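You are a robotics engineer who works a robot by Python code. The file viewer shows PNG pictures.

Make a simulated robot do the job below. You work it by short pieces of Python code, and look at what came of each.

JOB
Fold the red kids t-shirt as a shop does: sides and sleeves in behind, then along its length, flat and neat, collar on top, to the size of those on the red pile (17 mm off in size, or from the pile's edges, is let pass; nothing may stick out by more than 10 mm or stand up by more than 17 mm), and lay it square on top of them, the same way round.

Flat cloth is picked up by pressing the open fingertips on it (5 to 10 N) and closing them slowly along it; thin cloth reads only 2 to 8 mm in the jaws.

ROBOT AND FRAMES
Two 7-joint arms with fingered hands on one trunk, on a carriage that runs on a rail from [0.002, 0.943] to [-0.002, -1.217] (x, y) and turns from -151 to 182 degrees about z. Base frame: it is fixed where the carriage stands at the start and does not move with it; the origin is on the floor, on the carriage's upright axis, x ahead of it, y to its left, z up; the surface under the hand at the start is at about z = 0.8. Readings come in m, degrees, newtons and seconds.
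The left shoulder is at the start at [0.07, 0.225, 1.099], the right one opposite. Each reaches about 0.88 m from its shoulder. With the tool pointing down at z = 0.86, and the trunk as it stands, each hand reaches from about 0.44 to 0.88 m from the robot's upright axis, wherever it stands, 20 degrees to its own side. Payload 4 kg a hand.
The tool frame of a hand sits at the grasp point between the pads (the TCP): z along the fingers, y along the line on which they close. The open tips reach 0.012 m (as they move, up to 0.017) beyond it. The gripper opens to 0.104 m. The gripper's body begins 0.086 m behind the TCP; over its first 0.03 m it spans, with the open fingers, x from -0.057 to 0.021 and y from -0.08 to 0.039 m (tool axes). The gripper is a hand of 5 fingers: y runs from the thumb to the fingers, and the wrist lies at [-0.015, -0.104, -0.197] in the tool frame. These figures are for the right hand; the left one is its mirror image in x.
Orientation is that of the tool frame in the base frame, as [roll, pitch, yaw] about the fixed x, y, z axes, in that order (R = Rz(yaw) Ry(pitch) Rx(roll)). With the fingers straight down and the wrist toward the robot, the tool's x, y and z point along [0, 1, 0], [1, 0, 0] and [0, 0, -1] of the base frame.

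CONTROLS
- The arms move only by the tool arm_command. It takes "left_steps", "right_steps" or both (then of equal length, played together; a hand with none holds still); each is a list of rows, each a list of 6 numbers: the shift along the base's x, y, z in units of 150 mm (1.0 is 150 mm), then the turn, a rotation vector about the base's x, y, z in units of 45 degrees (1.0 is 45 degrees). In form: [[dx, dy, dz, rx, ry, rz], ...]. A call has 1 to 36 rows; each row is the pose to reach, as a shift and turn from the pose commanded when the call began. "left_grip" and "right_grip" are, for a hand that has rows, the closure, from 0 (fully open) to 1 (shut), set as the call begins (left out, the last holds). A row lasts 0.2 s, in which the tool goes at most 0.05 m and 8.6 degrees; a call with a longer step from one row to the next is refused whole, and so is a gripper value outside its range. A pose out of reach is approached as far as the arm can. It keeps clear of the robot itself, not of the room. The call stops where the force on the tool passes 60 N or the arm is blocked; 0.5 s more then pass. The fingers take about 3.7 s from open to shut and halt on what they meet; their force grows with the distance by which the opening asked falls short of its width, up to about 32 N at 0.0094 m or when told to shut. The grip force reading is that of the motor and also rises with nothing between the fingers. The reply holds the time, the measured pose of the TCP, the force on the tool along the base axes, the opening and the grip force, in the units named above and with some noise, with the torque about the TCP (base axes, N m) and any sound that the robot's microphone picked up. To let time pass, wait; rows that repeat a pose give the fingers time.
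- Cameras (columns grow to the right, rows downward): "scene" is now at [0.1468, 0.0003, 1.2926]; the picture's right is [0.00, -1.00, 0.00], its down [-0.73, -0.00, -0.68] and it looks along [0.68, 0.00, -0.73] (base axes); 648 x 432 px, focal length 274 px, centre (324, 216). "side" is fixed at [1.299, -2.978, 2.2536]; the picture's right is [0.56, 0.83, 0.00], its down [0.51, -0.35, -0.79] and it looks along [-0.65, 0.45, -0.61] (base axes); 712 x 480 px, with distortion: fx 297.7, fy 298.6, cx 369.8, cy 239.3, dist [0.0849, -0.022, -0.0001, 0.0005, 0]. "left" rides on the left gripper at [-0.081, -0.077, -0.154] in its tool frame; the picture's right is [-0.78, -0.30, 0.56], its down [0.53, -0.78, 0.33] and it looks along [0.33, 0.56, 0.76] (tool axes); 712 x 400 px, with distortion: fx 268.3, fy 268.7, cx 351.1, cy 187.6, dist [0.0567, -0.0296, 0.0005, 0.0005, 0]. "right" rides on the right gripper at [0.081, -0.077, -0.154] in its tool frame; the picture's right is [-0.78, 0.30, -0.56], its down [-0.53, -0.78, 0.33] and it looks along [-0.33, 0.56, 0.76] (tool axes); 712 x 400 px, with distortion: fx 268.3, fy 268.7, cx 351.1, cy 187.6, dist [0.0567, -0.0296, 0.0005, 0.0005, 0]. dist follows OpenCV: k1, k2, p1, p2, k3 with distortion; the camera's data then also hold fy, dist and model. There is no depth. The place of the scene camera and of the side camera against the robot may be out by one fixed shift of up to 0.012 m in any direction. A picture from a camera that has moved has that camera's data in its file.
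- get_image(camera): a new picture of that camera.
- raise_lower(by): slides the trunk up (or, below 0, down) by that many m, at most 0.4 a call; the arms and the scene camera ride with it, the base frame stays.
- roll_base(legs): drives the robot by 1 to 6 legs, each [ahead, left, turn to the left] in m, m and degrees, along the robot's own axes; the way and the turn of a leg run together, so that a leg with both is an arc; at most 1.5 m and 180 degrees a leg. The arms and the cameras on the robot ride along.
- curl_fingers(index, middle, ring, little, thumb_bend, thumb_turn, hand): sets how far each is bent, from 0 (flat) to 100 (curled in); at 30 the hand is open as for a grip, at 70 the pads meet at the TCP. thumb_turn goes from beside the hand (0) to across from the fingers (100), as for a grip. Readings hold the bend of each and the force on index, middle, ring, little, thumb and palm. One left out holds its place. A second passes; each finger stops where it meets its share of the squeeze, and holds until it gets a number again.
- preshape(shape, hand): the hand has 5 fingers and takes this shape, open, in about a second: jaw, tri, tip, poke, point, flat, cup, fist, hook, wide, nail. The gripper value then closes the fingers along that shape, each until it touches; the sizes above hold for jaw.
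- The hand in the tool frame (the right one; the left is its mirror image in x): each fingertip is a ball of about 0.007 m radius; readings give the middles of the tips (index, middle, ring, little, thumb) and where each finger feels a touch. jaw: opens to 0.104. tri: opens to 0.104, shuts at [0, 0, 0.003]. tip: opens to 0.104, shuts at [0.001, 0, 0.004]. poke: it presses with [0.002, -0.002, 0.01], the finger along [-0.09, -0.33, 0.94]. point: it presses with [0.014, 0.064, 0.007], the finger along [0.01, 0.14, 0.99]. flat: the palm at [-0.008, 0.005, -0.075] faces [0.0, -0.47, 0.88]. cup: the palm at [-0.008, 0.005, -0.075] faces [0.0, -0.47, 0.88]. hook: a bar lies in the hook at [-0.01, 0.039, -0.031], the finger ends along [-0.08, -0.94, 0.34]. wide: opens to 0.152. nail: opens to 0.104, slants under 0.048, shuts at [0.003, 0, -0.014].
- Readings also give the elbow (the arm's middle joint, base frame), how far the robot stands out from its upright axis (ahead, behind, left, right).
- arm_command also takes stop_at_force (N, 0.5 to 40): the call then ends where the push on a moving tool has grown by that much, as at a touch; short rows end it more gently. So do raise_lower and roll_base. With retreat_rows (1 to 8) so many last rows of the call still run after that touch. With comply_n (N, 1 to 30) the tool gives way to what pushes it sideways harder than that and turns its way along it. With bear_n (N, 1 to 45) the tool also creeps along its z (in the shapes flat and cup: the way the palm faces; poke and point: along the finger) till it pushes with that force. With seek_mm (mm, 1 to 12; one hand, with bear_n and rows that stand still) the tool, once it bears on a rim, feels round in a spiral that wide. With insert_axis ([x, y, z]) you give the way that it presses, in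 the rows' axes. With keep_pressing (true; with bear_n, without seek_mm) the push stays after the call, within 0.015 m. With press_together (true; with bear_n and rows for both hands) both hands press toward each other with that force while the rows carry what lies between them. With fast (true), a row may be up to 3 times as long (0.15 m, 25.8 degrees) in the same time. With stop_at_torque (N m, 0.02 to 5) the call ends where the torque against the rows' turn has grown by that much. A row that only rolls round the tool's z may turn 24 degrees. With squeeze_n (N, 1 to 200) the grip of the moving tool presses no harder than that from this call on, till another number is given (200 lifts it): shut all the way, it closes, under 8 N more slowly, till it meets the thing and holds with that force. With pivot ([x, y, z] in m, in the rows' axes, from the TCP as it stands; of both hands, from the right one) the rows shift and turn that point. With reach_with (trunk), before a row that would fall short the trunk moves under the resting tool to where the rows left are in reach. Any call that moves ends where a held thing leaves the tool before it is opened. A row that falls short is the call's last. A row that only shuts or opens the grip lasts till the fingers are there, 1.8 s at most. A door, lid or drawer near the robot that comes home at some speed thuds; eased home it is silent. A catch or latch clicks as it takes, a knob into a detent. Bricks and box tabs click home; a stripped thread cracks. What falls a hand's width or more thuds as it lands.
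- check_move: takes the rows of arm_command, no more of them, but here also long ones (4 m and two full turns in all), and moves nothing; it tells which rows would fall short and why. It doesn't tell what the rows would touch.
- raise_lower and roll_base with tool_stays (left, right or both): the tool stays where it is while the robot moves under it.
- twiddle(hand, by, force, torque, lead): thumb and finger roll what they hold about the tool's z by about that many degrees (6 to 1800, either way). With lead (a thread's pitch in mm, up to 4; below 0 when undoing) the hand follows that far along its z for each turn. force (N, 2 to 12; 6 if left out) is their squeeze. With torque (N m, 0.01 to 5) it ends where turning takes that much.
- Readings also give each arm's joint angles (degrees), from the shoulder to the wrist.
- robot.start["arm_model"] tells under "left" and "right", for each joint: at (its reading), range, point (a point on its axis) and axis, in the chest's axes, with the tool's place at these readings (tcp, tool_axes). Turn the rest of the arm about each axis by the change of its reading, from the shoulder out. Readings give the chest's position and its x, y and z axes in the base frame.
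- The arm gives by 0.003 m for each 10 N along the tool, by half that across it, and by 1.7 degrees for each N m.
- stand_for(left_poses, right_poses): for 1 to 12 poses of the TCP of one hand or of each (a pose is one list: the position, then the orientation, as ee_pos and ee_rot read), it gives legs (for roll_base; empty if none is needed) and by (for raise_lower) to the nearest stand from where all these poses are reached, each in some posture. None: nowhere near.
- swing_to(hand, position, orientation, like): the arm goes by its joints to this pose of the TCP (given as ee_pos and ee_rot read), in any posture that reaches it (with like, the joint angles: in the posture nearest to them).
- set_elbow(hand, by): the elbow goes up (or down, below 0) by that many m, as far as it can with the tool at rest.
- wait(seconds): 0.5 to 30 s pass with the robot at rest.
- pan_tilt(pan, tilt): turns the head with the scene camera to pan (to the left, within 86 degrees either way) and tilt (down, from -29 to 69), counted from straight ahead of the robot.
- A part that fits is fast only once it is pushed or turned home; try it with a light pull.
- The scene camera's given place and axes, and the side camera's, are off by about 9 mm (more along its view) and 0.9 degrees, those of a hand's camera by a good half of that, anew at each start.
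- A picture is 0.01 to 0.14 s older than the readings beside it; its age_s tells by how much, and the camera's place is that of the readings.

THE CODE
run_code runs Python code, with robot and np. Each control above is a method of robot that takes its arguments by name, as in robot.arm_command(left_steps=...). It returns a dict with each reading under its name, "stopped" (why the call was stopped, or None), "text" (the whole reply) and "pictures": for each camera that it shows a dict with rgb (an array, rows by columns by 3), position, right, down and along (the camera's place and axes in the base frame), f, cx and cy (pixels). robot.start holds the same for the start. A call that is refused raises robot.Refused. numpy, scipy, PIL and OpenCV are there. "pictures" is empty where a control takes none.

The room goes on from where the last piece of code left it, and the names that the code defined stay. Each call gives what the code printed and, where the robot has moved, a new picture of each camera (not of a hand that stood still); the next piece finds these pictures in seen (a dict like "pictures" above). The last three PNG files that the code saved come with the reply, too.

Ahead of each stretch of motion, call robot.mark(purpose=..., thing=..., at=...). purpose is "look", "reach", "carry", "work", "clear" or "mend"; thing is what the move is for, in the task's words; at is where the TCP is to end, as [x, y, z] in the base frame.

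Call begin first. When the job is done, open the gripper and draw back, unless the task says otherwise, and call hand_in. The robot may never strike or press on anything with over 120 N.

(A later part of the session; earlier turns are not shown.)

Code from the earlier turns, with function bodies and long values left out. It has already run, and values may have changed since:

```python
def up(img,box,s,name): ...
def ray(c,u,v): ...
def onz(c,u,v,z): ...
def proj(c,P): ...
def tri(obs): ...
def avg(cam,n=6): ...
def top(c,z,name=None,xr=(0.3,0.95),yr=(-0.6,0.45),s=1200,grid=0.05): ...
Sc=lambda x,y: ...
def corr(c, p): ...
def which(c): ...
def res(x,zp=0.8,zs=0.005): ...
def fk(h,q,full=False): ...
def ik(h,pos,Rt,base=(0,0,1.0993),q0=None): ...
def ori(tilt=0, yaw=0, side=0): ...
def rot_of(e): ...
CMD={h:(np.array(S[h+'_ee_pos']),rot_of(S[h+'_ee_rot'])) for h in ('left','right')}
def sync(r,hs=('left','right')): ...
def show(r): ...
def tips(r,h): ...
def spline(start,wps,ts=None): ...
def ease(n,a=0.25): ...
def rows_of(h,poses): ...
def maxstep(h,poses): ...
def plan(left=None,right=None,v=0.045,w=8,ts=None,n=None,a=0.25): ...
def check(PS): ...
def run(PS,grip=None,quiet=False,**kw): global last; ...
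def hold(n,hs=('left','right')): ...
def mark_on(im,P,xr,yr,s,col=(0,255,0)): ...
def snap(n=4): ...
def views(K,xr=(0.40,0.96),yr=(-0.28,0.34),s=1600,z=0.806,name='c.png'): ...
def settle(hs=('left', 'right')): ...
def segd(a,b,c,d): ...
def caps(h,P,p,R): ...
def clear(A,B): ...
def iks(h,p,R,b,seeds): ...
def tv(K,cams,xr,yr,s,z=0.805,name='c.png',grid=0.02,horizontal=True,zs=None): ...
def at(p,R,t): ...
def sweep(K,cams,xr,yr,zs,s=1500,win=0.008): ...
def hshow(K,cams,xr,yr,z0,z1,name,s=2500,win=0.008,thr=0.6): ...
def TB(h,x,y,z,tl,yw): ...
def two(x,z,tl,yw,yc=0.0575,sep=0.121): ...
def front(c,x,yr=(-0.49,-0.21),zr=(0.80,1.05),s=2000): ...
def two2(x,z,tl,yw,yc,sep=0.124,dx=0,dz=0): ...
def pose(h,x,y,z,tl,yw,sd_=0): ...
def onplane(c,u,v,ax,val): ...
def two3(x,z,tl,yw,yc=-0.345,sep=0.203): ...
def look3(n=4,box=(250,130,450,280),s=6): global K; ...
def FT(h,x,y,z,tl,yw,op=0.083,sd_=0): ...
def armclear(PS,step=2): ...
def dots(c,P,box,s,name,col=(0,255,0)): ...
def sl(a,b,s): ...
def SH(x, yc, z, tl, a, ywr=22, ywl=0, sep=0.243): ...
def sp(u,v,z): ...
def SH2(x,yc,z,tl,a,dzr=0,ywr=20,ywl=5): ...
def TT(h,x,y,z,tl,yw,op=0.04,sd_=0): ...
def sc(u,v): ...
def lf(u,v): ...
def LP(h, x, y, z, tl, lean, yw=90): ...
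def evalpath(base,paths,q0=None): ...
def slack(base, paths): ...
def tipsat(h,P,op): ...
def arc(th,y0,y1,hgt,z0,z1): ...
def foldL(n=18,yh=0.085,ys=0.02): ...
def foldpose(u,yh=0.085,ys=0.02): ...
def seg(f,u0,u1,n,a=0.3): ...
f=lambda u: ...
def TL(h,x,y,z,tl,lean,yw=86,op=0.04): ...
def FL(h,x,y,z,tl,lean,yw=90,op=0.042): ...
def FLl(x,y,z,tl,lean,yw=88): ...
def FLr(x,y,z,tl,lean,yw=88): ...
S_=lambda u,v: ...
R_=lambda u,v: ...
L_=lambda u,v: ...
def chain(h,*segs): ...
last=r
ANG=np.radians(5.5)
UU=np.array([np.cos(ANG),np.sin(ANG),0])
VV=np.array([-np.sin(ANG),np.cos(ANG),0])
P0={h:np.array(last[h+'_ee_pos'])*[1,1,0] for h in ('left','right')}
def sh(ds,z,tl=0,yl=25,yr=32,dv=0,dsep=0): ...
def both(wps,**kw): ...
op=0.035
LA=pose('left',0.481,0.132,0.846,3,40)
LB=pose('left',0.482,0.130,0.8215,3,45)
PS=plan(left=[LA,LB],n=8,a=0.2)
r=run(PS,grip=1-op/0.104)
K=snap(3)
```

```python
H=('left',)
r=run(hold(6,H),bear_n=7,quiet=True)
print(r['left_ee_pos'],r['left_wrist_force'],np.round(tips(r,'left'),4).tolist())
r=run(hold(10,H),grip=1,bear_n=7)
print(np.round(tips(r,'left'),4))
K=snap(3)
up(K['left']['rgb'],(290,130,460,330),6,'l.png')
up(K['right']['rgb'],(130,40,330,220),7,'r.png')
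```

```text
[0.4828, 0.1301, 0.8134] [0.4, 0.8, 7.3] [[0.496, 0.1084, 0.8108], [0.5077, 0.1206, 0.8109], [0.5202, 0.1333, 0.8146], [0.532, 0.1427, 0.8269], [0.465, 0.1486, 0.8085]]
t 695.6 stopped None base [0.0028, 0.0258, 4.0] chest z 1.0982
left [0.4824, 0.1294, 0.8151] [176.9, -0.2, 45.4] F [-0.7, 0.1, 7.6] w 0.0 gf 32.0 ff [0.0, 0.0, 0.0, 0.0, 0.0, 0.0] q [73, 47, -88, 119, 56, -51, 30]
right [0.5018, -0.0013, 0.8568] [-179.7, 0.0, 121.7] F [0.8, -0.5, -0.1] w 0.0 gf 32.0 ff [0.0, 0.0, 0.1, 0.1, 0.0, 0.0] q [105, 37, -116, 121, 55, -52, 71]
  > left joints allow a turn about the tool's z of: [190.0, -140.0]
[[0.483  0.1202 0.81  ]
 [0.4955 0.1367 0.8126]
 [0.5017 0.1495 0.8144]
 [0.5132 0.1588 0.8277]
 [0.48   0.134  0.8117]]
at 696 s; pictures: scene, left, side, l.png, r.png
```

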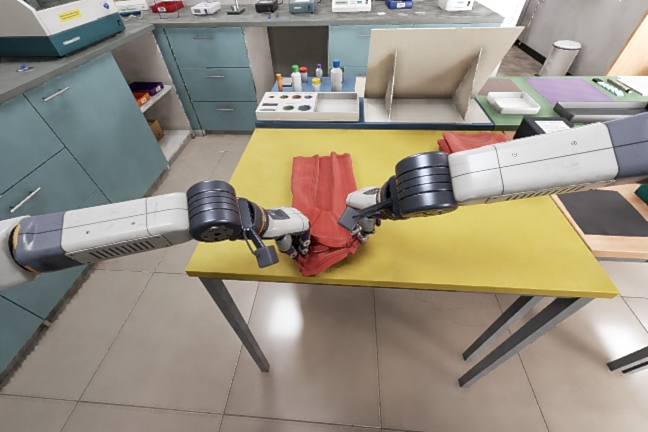

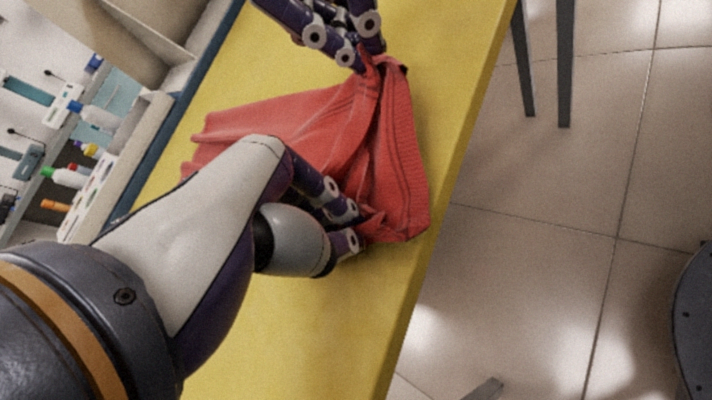

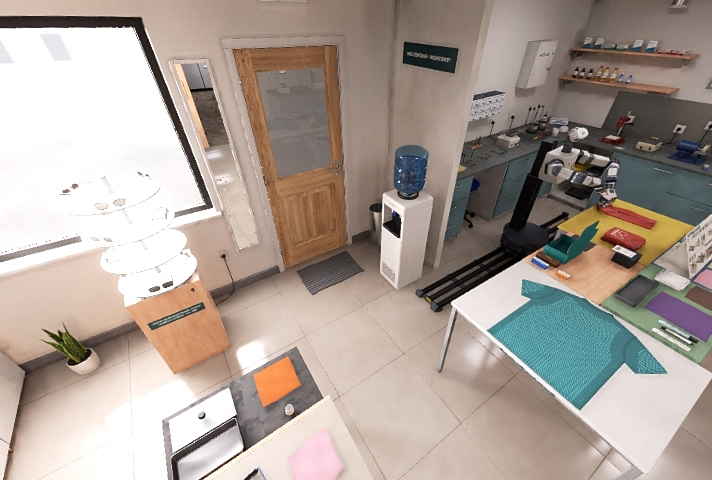

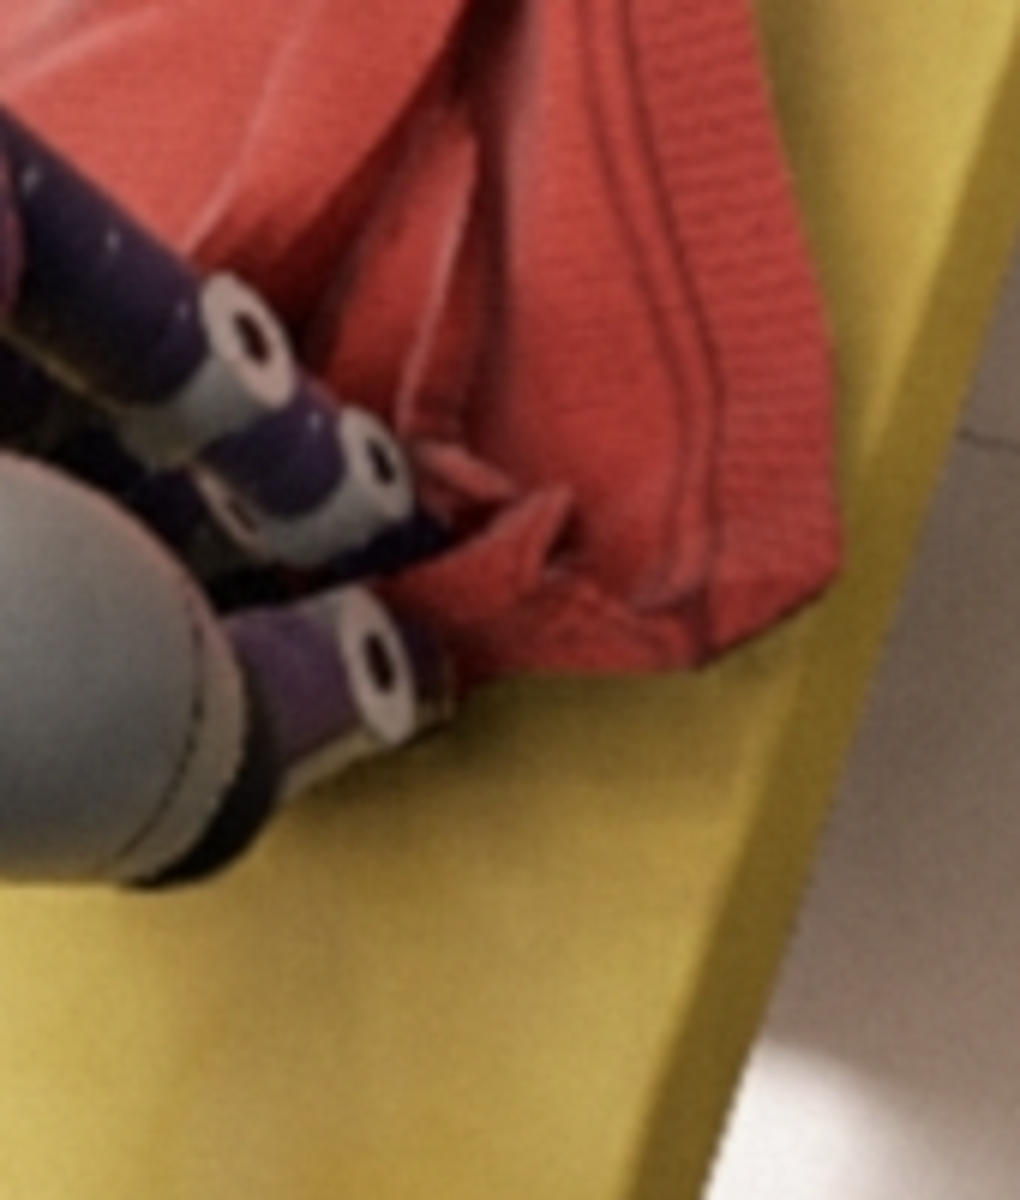

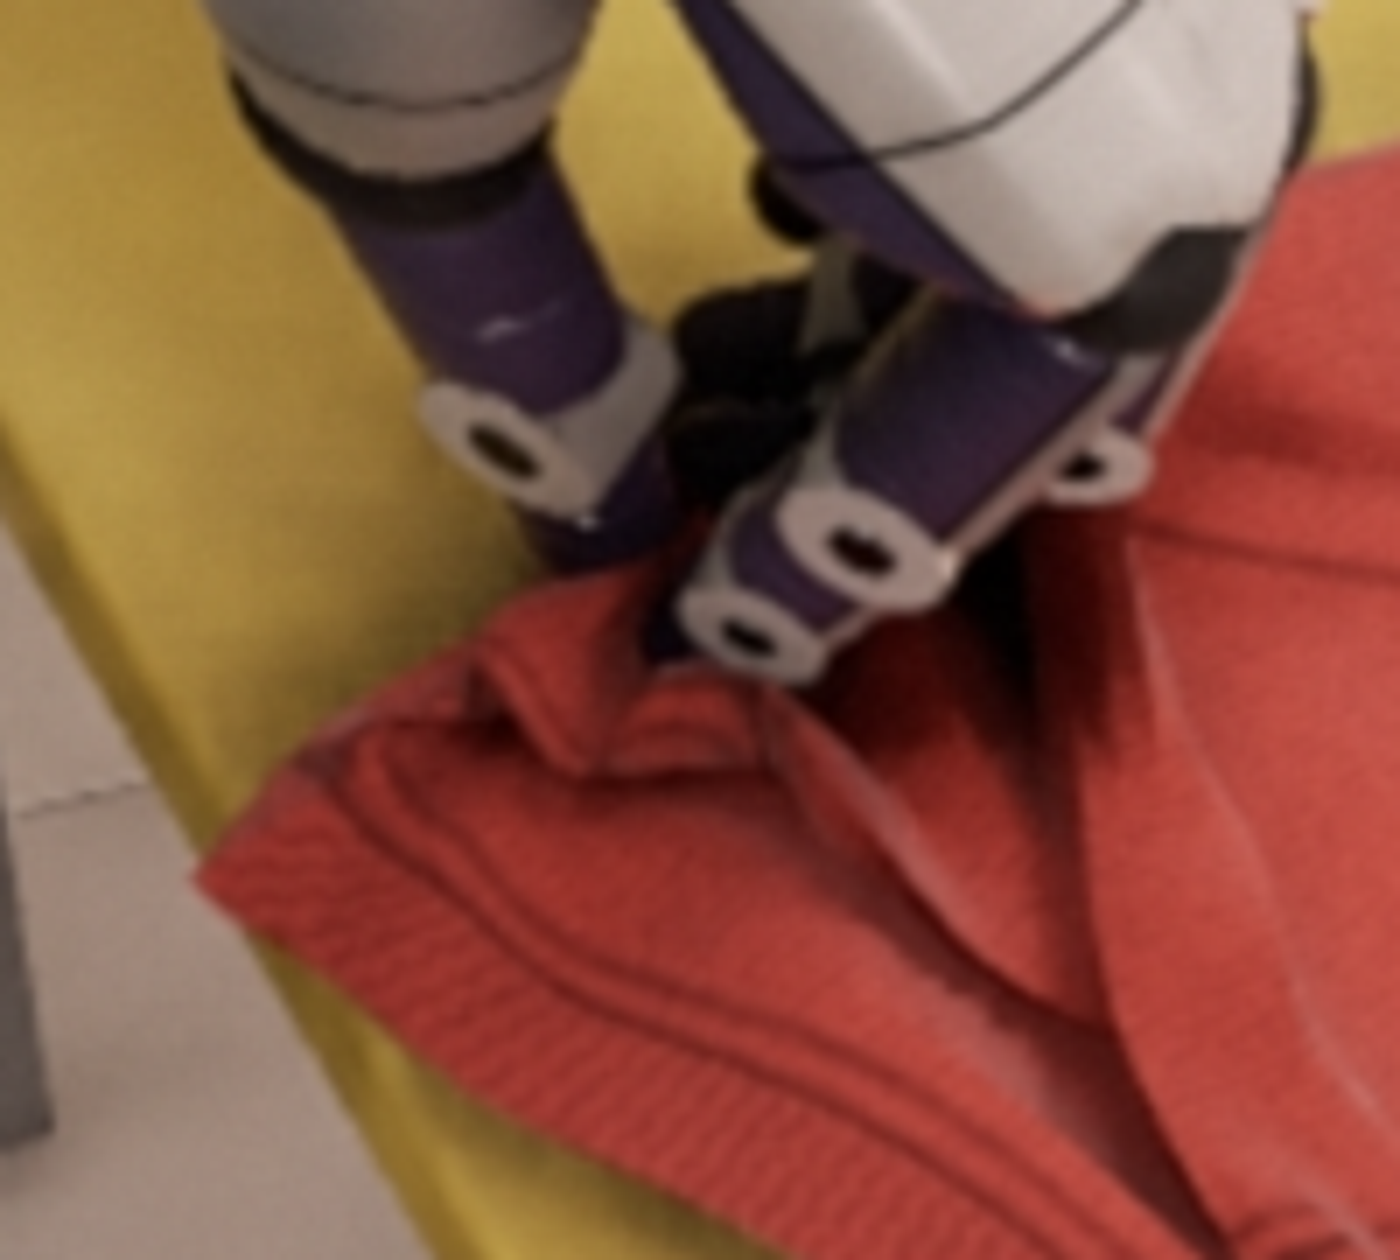

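```python
CMD['left']=(CMD['left'][0]-[0,0,0.002],CMD['left'][1])
PS=plan(left=[pose('left',0.483,0.134,0.859,2,43)],v=0.012)
robot.mark(purpose='work',thing='red t-shirt: fold it along its length, collar over the hem',at=[0.74,0.16,0.84])
r=run(PS); settle(('left',))
look3(3,box=(250,130,400,290),s=6)
tv(K,['scene','left','right'],(0.42,0.92),(-0.06,0.24),1800,z=0.812,name='a.png')
```

```text
t 697.3 stopped None base [0.0028, 0.0258, 4.0] chest z 1.0982
left [0.483, 0.1353, 0.8574] [178.4, 0.0, 46.9] F [0.4, -0.4, 0.0] w 0.0 gf 32.1 ff [0.0, 0.0, 0.1, 0.0, 0.0, 0.0] q [78, 48, -85, 120, 63, -56, 30]
right [0.5024, -0.0014, 0.8565] [-179.6, 0.0, 121.7] F [0.7, -0.5, 0.0] w 0.0 gf 31.3 ff [0.1, 0.0, 0.1, 0.0, 0.0, 0.0] q [105, 37, -116, 121, 55, -52, 71]
  > left joints allow a turn about the tool's z of: [200.0, -130.0]
at 698 s; pictures: scene, left, side, l.png, r.png, a.png
```

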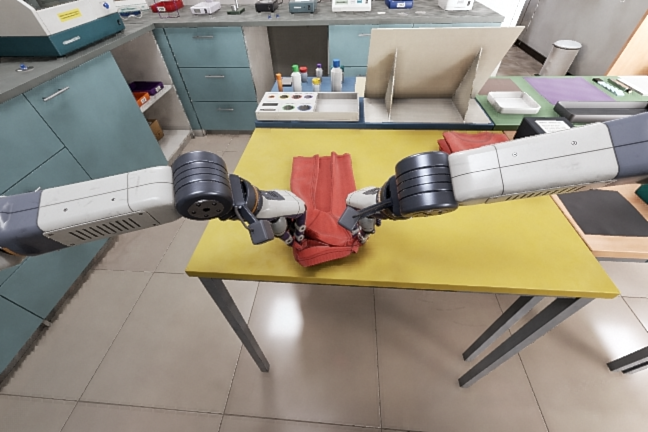

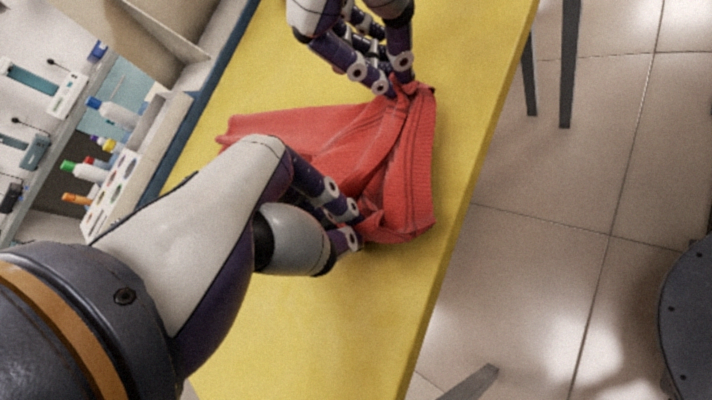

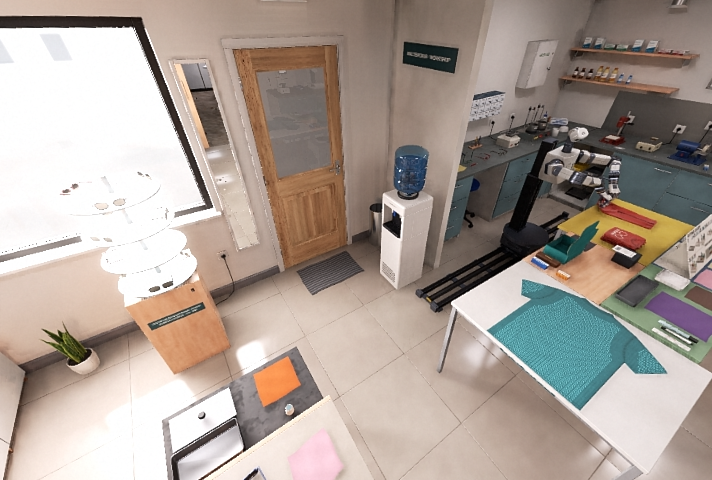

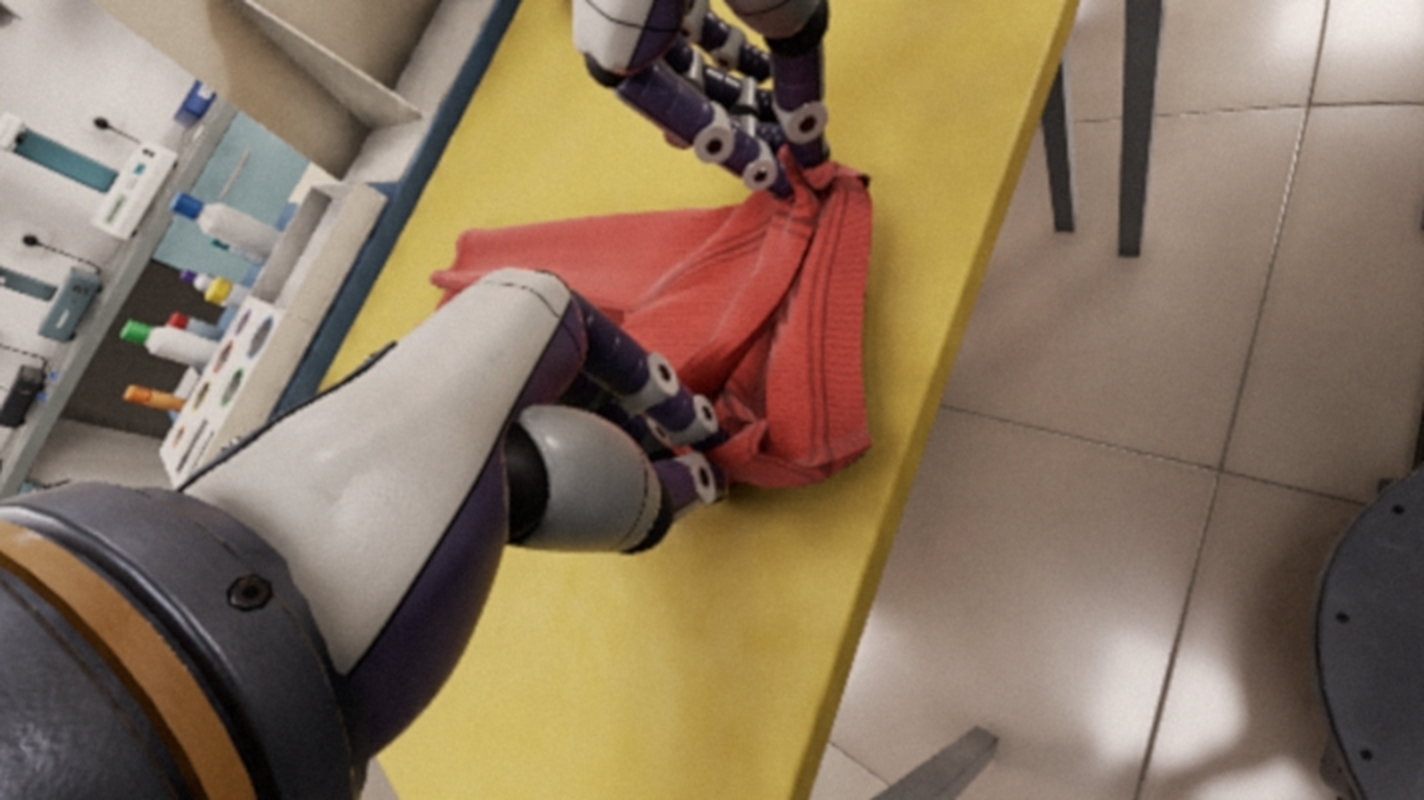

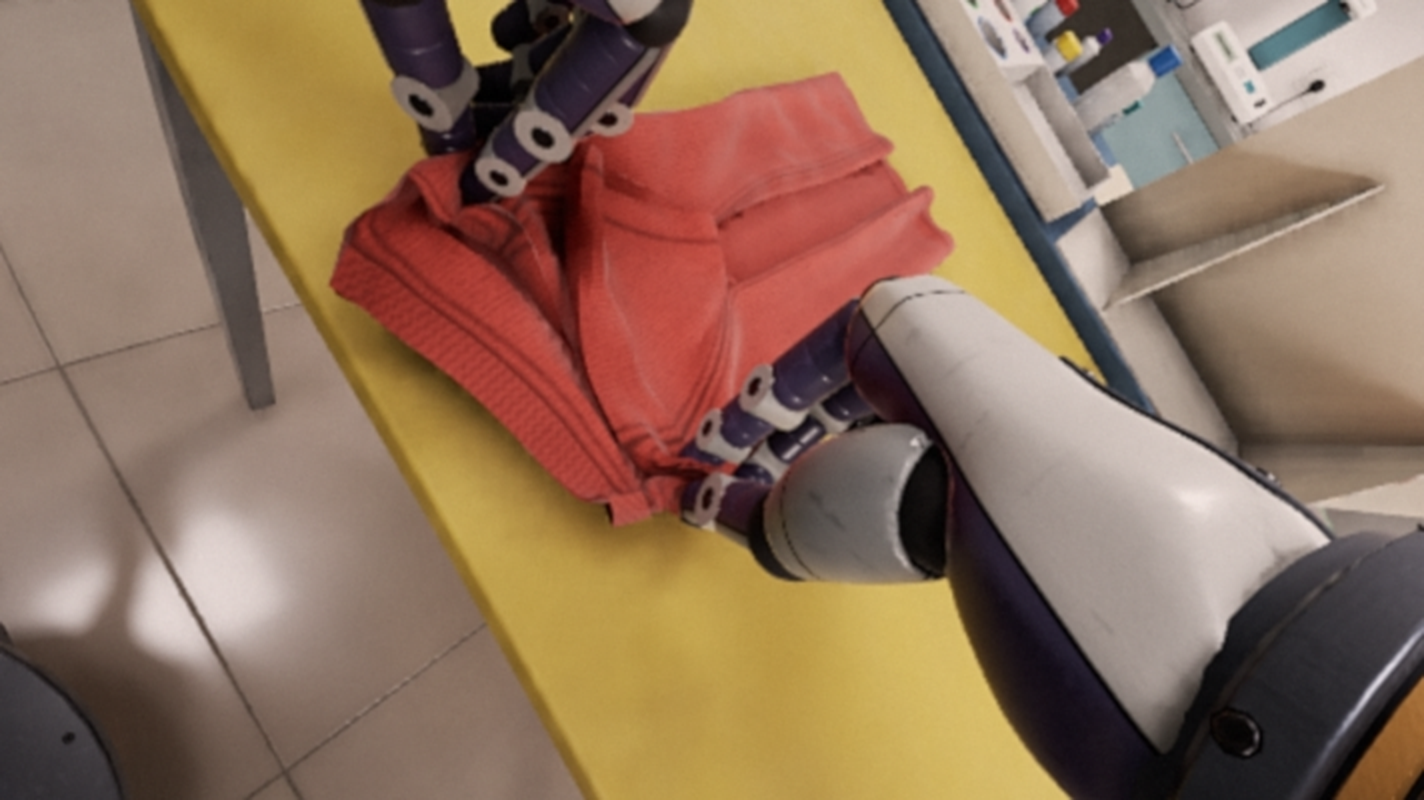

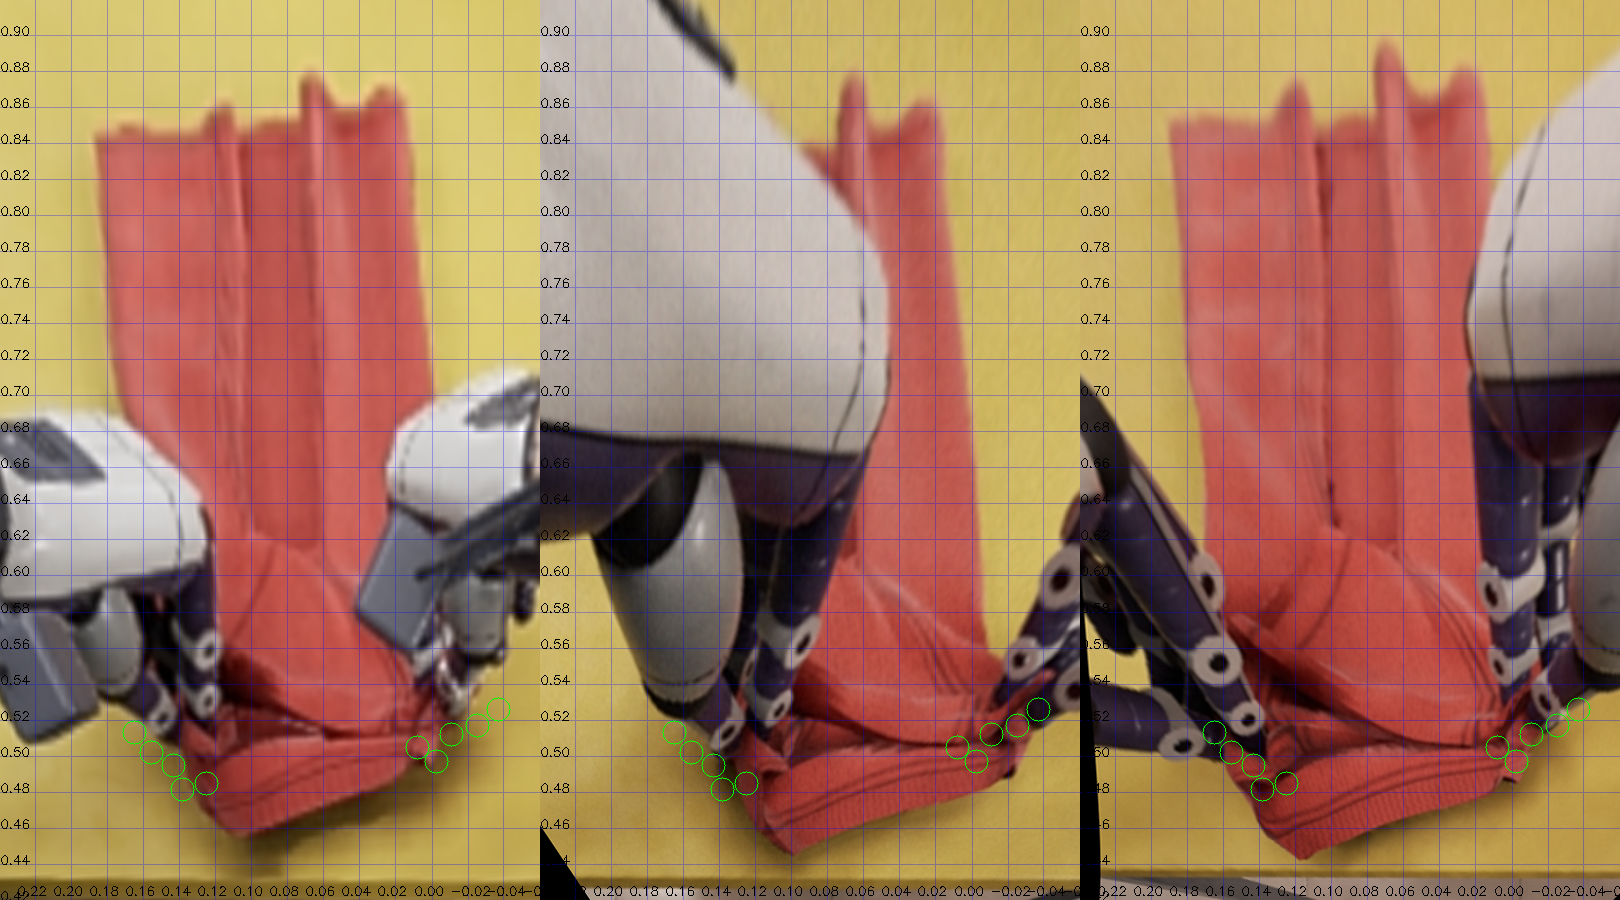

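```python
P0={'left':np.array([0.483,0.136,0]),'right':np.array([0.5015,-0.002,0])}
PS=both([sh(-0.006,0.905,1,41,32),sh(-0.008,0.950,0,39,32)],v=0.018)
check(PS); print(armclear(PS))
r=run(PS)
look3(3,box=(240,110,420,290),s=6)
tv(K,['scene','left','right'],(0.42,0.92),(-0.06,0.24),1800,z=0.810,name='c.png')
up(K['scene']['rgb'],(240,110,420,290),6,'a.png')
```

```text
7 rows: every row is in reach
left fingertips at the last pose, as now bent (base frame): [[0.478, 0.125, 0.945], [0.486, 0.144, 0.947], [0.493, 0.156, 0.949], [0.504, 0.167, 0.962], [0.473, 0.137, 0.947]]
right fingertips at the last pose, as now bent (base frame): [[0.495, 0.006, 0.945], [0.502, -0.013, 0.946], [0.508, -0.027, 0.95], [0.518, -0.039, 0.963], [0.487, -0.006, 0.946]]
[np.float64(0.059), np.float64(0.056), np.float64(0.052), np.float64(0.048), np.float64(0.048)]
t 699.3 stopped None base [0.0028, 0.0258, 4.0] chest z 1.0983
left [0.4745, 0.1346, 0.9504] [-179.6, 0.1, 50.6] F [0.3, -0.6, -0.1] w 0.0 gf 32.0 ff [0.0, 0.1, 0.0, 0.0, 0.0, 0.0] q [89, 46, -80, 122, 75, -68, 35]
right [0.4927, -0.0027, 0.9497] [-179.6, 0.0, 121.7] F [0.8, -0.5, -0.1] w 0.0 gf 32.0 ff [0.1, 0.0, 0.1, 0.1, 0.1, 0.0] q [117, 39, -111, 122, 73, -56, 64]
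  > left joints allow a turn about the tool's z of: [200.0, -140.0]
  > right joints allow a turn about the tool's z of: [150.0, -210.0]
at 700 s; pictures: scene, right, left, side, r.png, c.png, a.png
```

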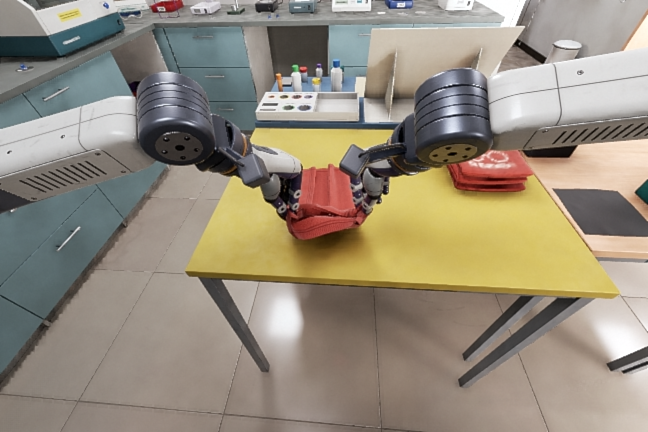

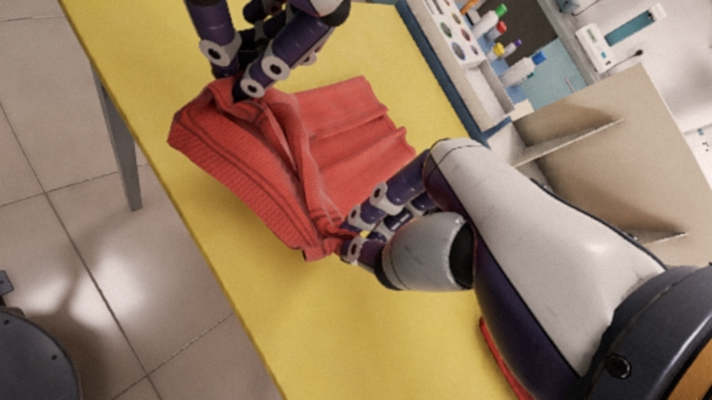

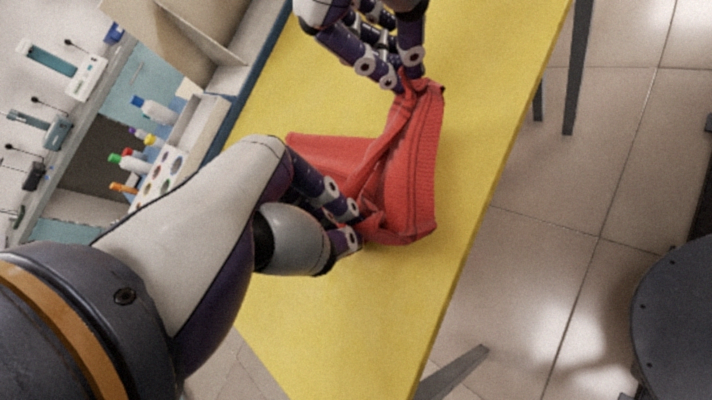

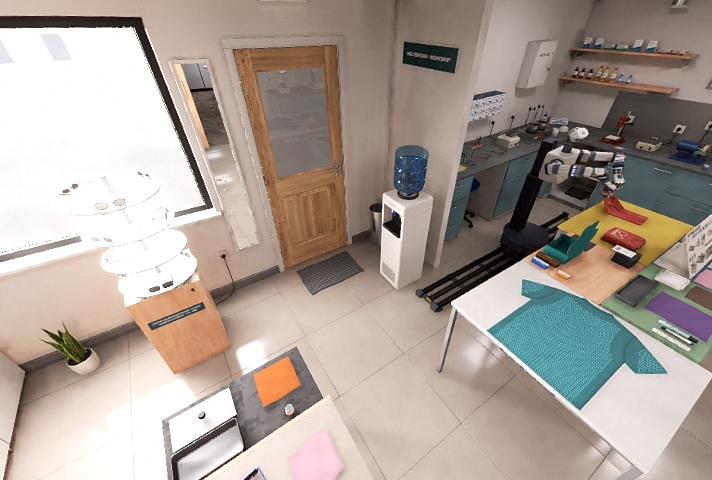

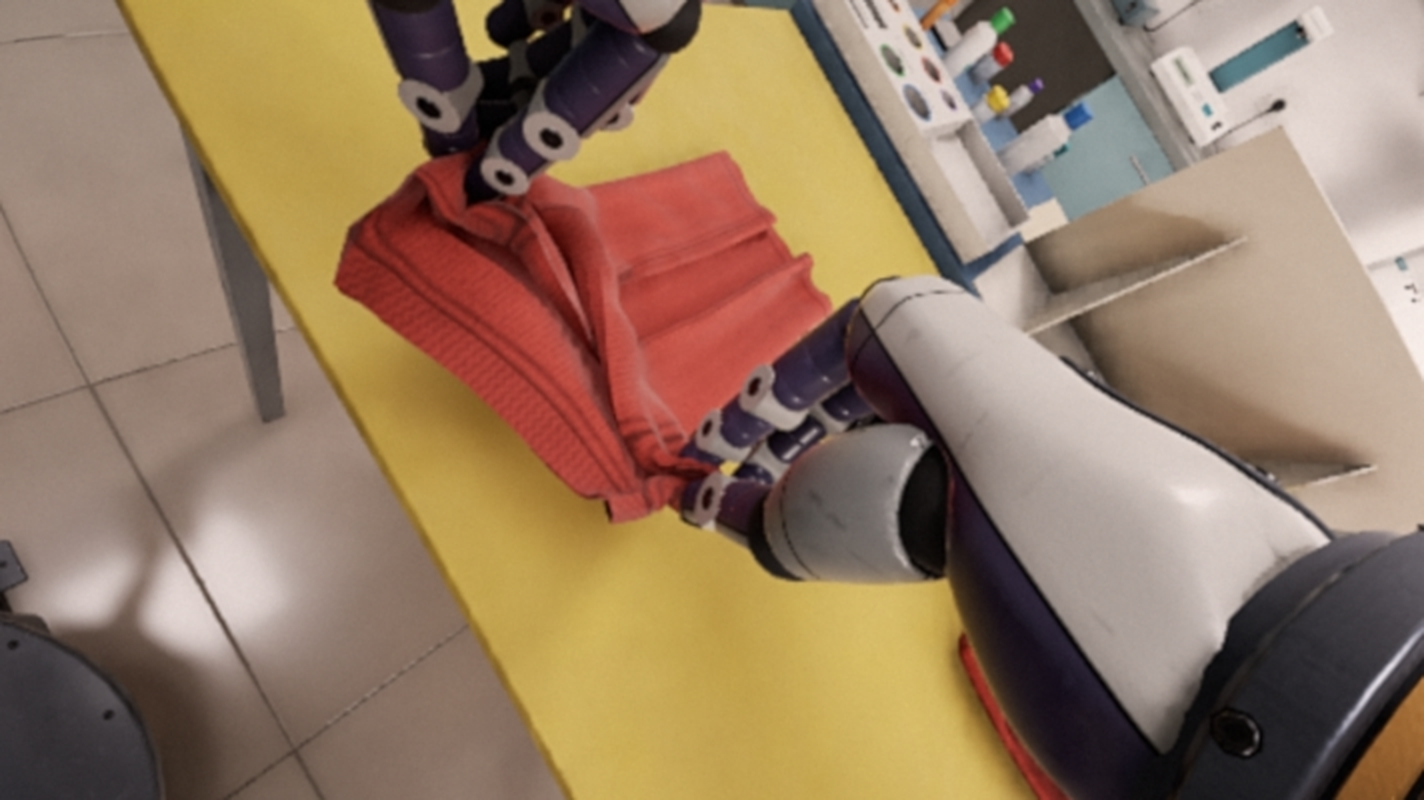

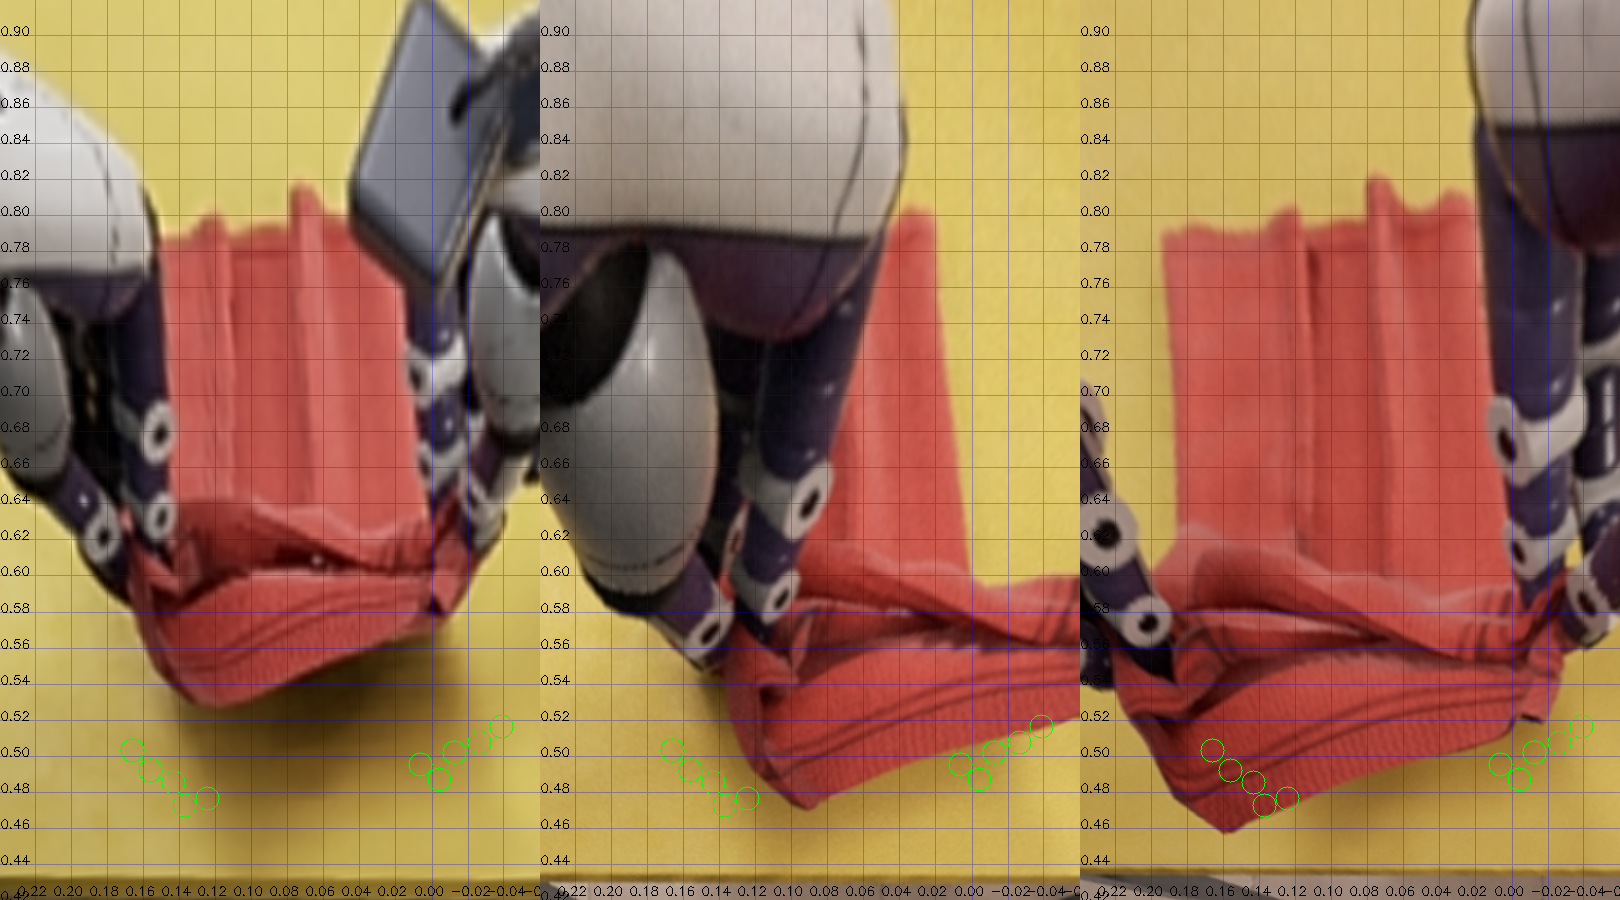

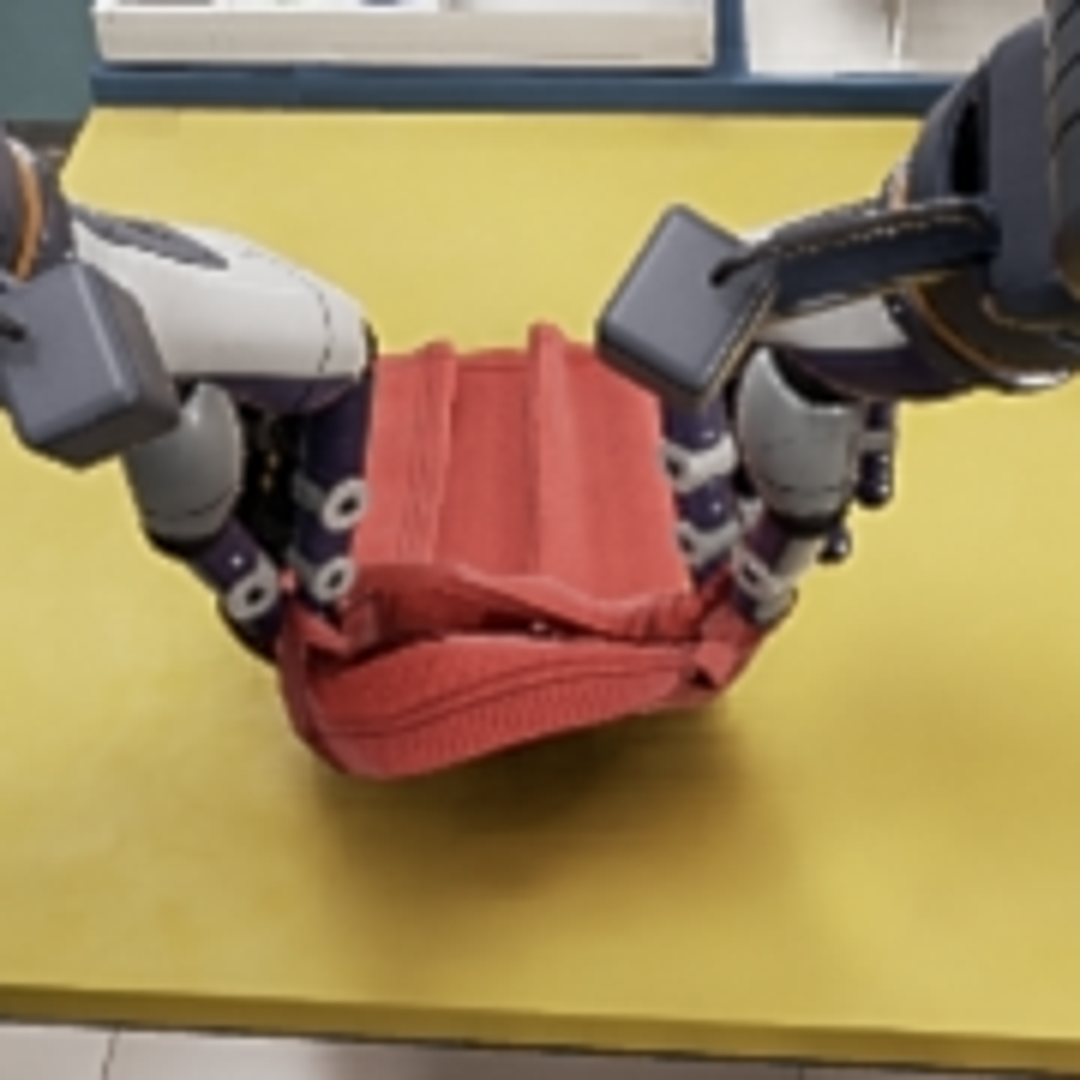

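```python
ANG=np.radians(4.2); UU=np.array([np.cos(ANG),np.sin(ANG),0]); VV=np.array([-np.sin(ANG),np.cos(ANG),0])
NO=np.array([0.585,0.089,0])
def arc(ds,z,tl=0,yl=37,yr=34,dv=0,sep=0.139,sk=0.0):
    c=NO+UU*ds+VV*dv+[0,0,z]
    return {'left':pose('left',*(c+VV*sep/2-UU*sk/2),tl,yl),'right':pose('right',*(c-VV*sep/2+UU*sk/2),tl,yr)}
W=[arc(-0.06,0.963,0,38,33,-0.010,sk=0.006),arc(0,0.972,0,36,34,-0.004,sk=0.004),arc(0.06,0.960,0,34,35,0,sk=0.002),arc(0.108,0.928,0,33,36),arc(0.136,0.890,0,32,36),arc(0.146,0.856,0,32,36)]
PS=both(W,v=0.022)
check(PS); print(armclear(PS))
r=run(PS)
look3(4,box=(240,110,420,290),s=6)
tv(K,['scene','left','right'],(0.52,0.86),(-0.04,0.24),1900,z=0.820,name='c.png')
up(K['scene']['rgb'],(250,130,400,250),8,'a.png')
```

```text
19 rows: every row is in reach
left fingertips at the last pose, as now bent (base frame): [[0.729, 0.158, 0.85], [0.736, 0.179, 0.853], [0.741, 0.192, 0.855], [0.75, 0.204, 0.868], [0.724, 0.171, 0.853]]
right fingertips at the last pose, as now bent (base frame): [[0.737, 0.04, 0.851], [0.745, 0.021, 0.852], [0.752, 0.007, 0.856], [0.762, -0.004, 0.869], [0.73, 0.027, 0.852]]
[np.float64(0.048), np.float64(0.048), np.float64(0.047), np.float64(0.045), np.float64(0.044), np.float64(0.043), np.float64(0.043), np.float64(0.041), np.float64(0.041), np.float64(0.041), np.float64(0.041)]
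t 703.8 stopped None base [0.0028, 0.0258, 4.0] chest z 1.0981
left [0.7253, 0.1684, 0.856] [-179.6, 0.2, 57.6] F [0.0, -0.5, 0.3] w 0.0 gf 32.1 ff [0.0, 0.1, 0.0, 0.0, 0.0, 0.0] q [81, 22, -79, 59, 80, -55, -1]
right [0.7353, 0.0303, 0.8563] [-179.7, -0.3, 125.7] F [0.7, -0.5, 0.2] w 0.0 gf 31.6 ff [0.0, 0.1, 0.0, 0.0, 0.0, 0.1] q [93, 17, -106, 58, 94, -43, 12]
  > left joints allow a turn about the tool's z of: [40.0, -100.0]
  > right joints allow a turn about the tool's z of: [90.0, -40.0]
at 704 s; pictures: scene, right, left, side, r.png, c.png, a.png
```

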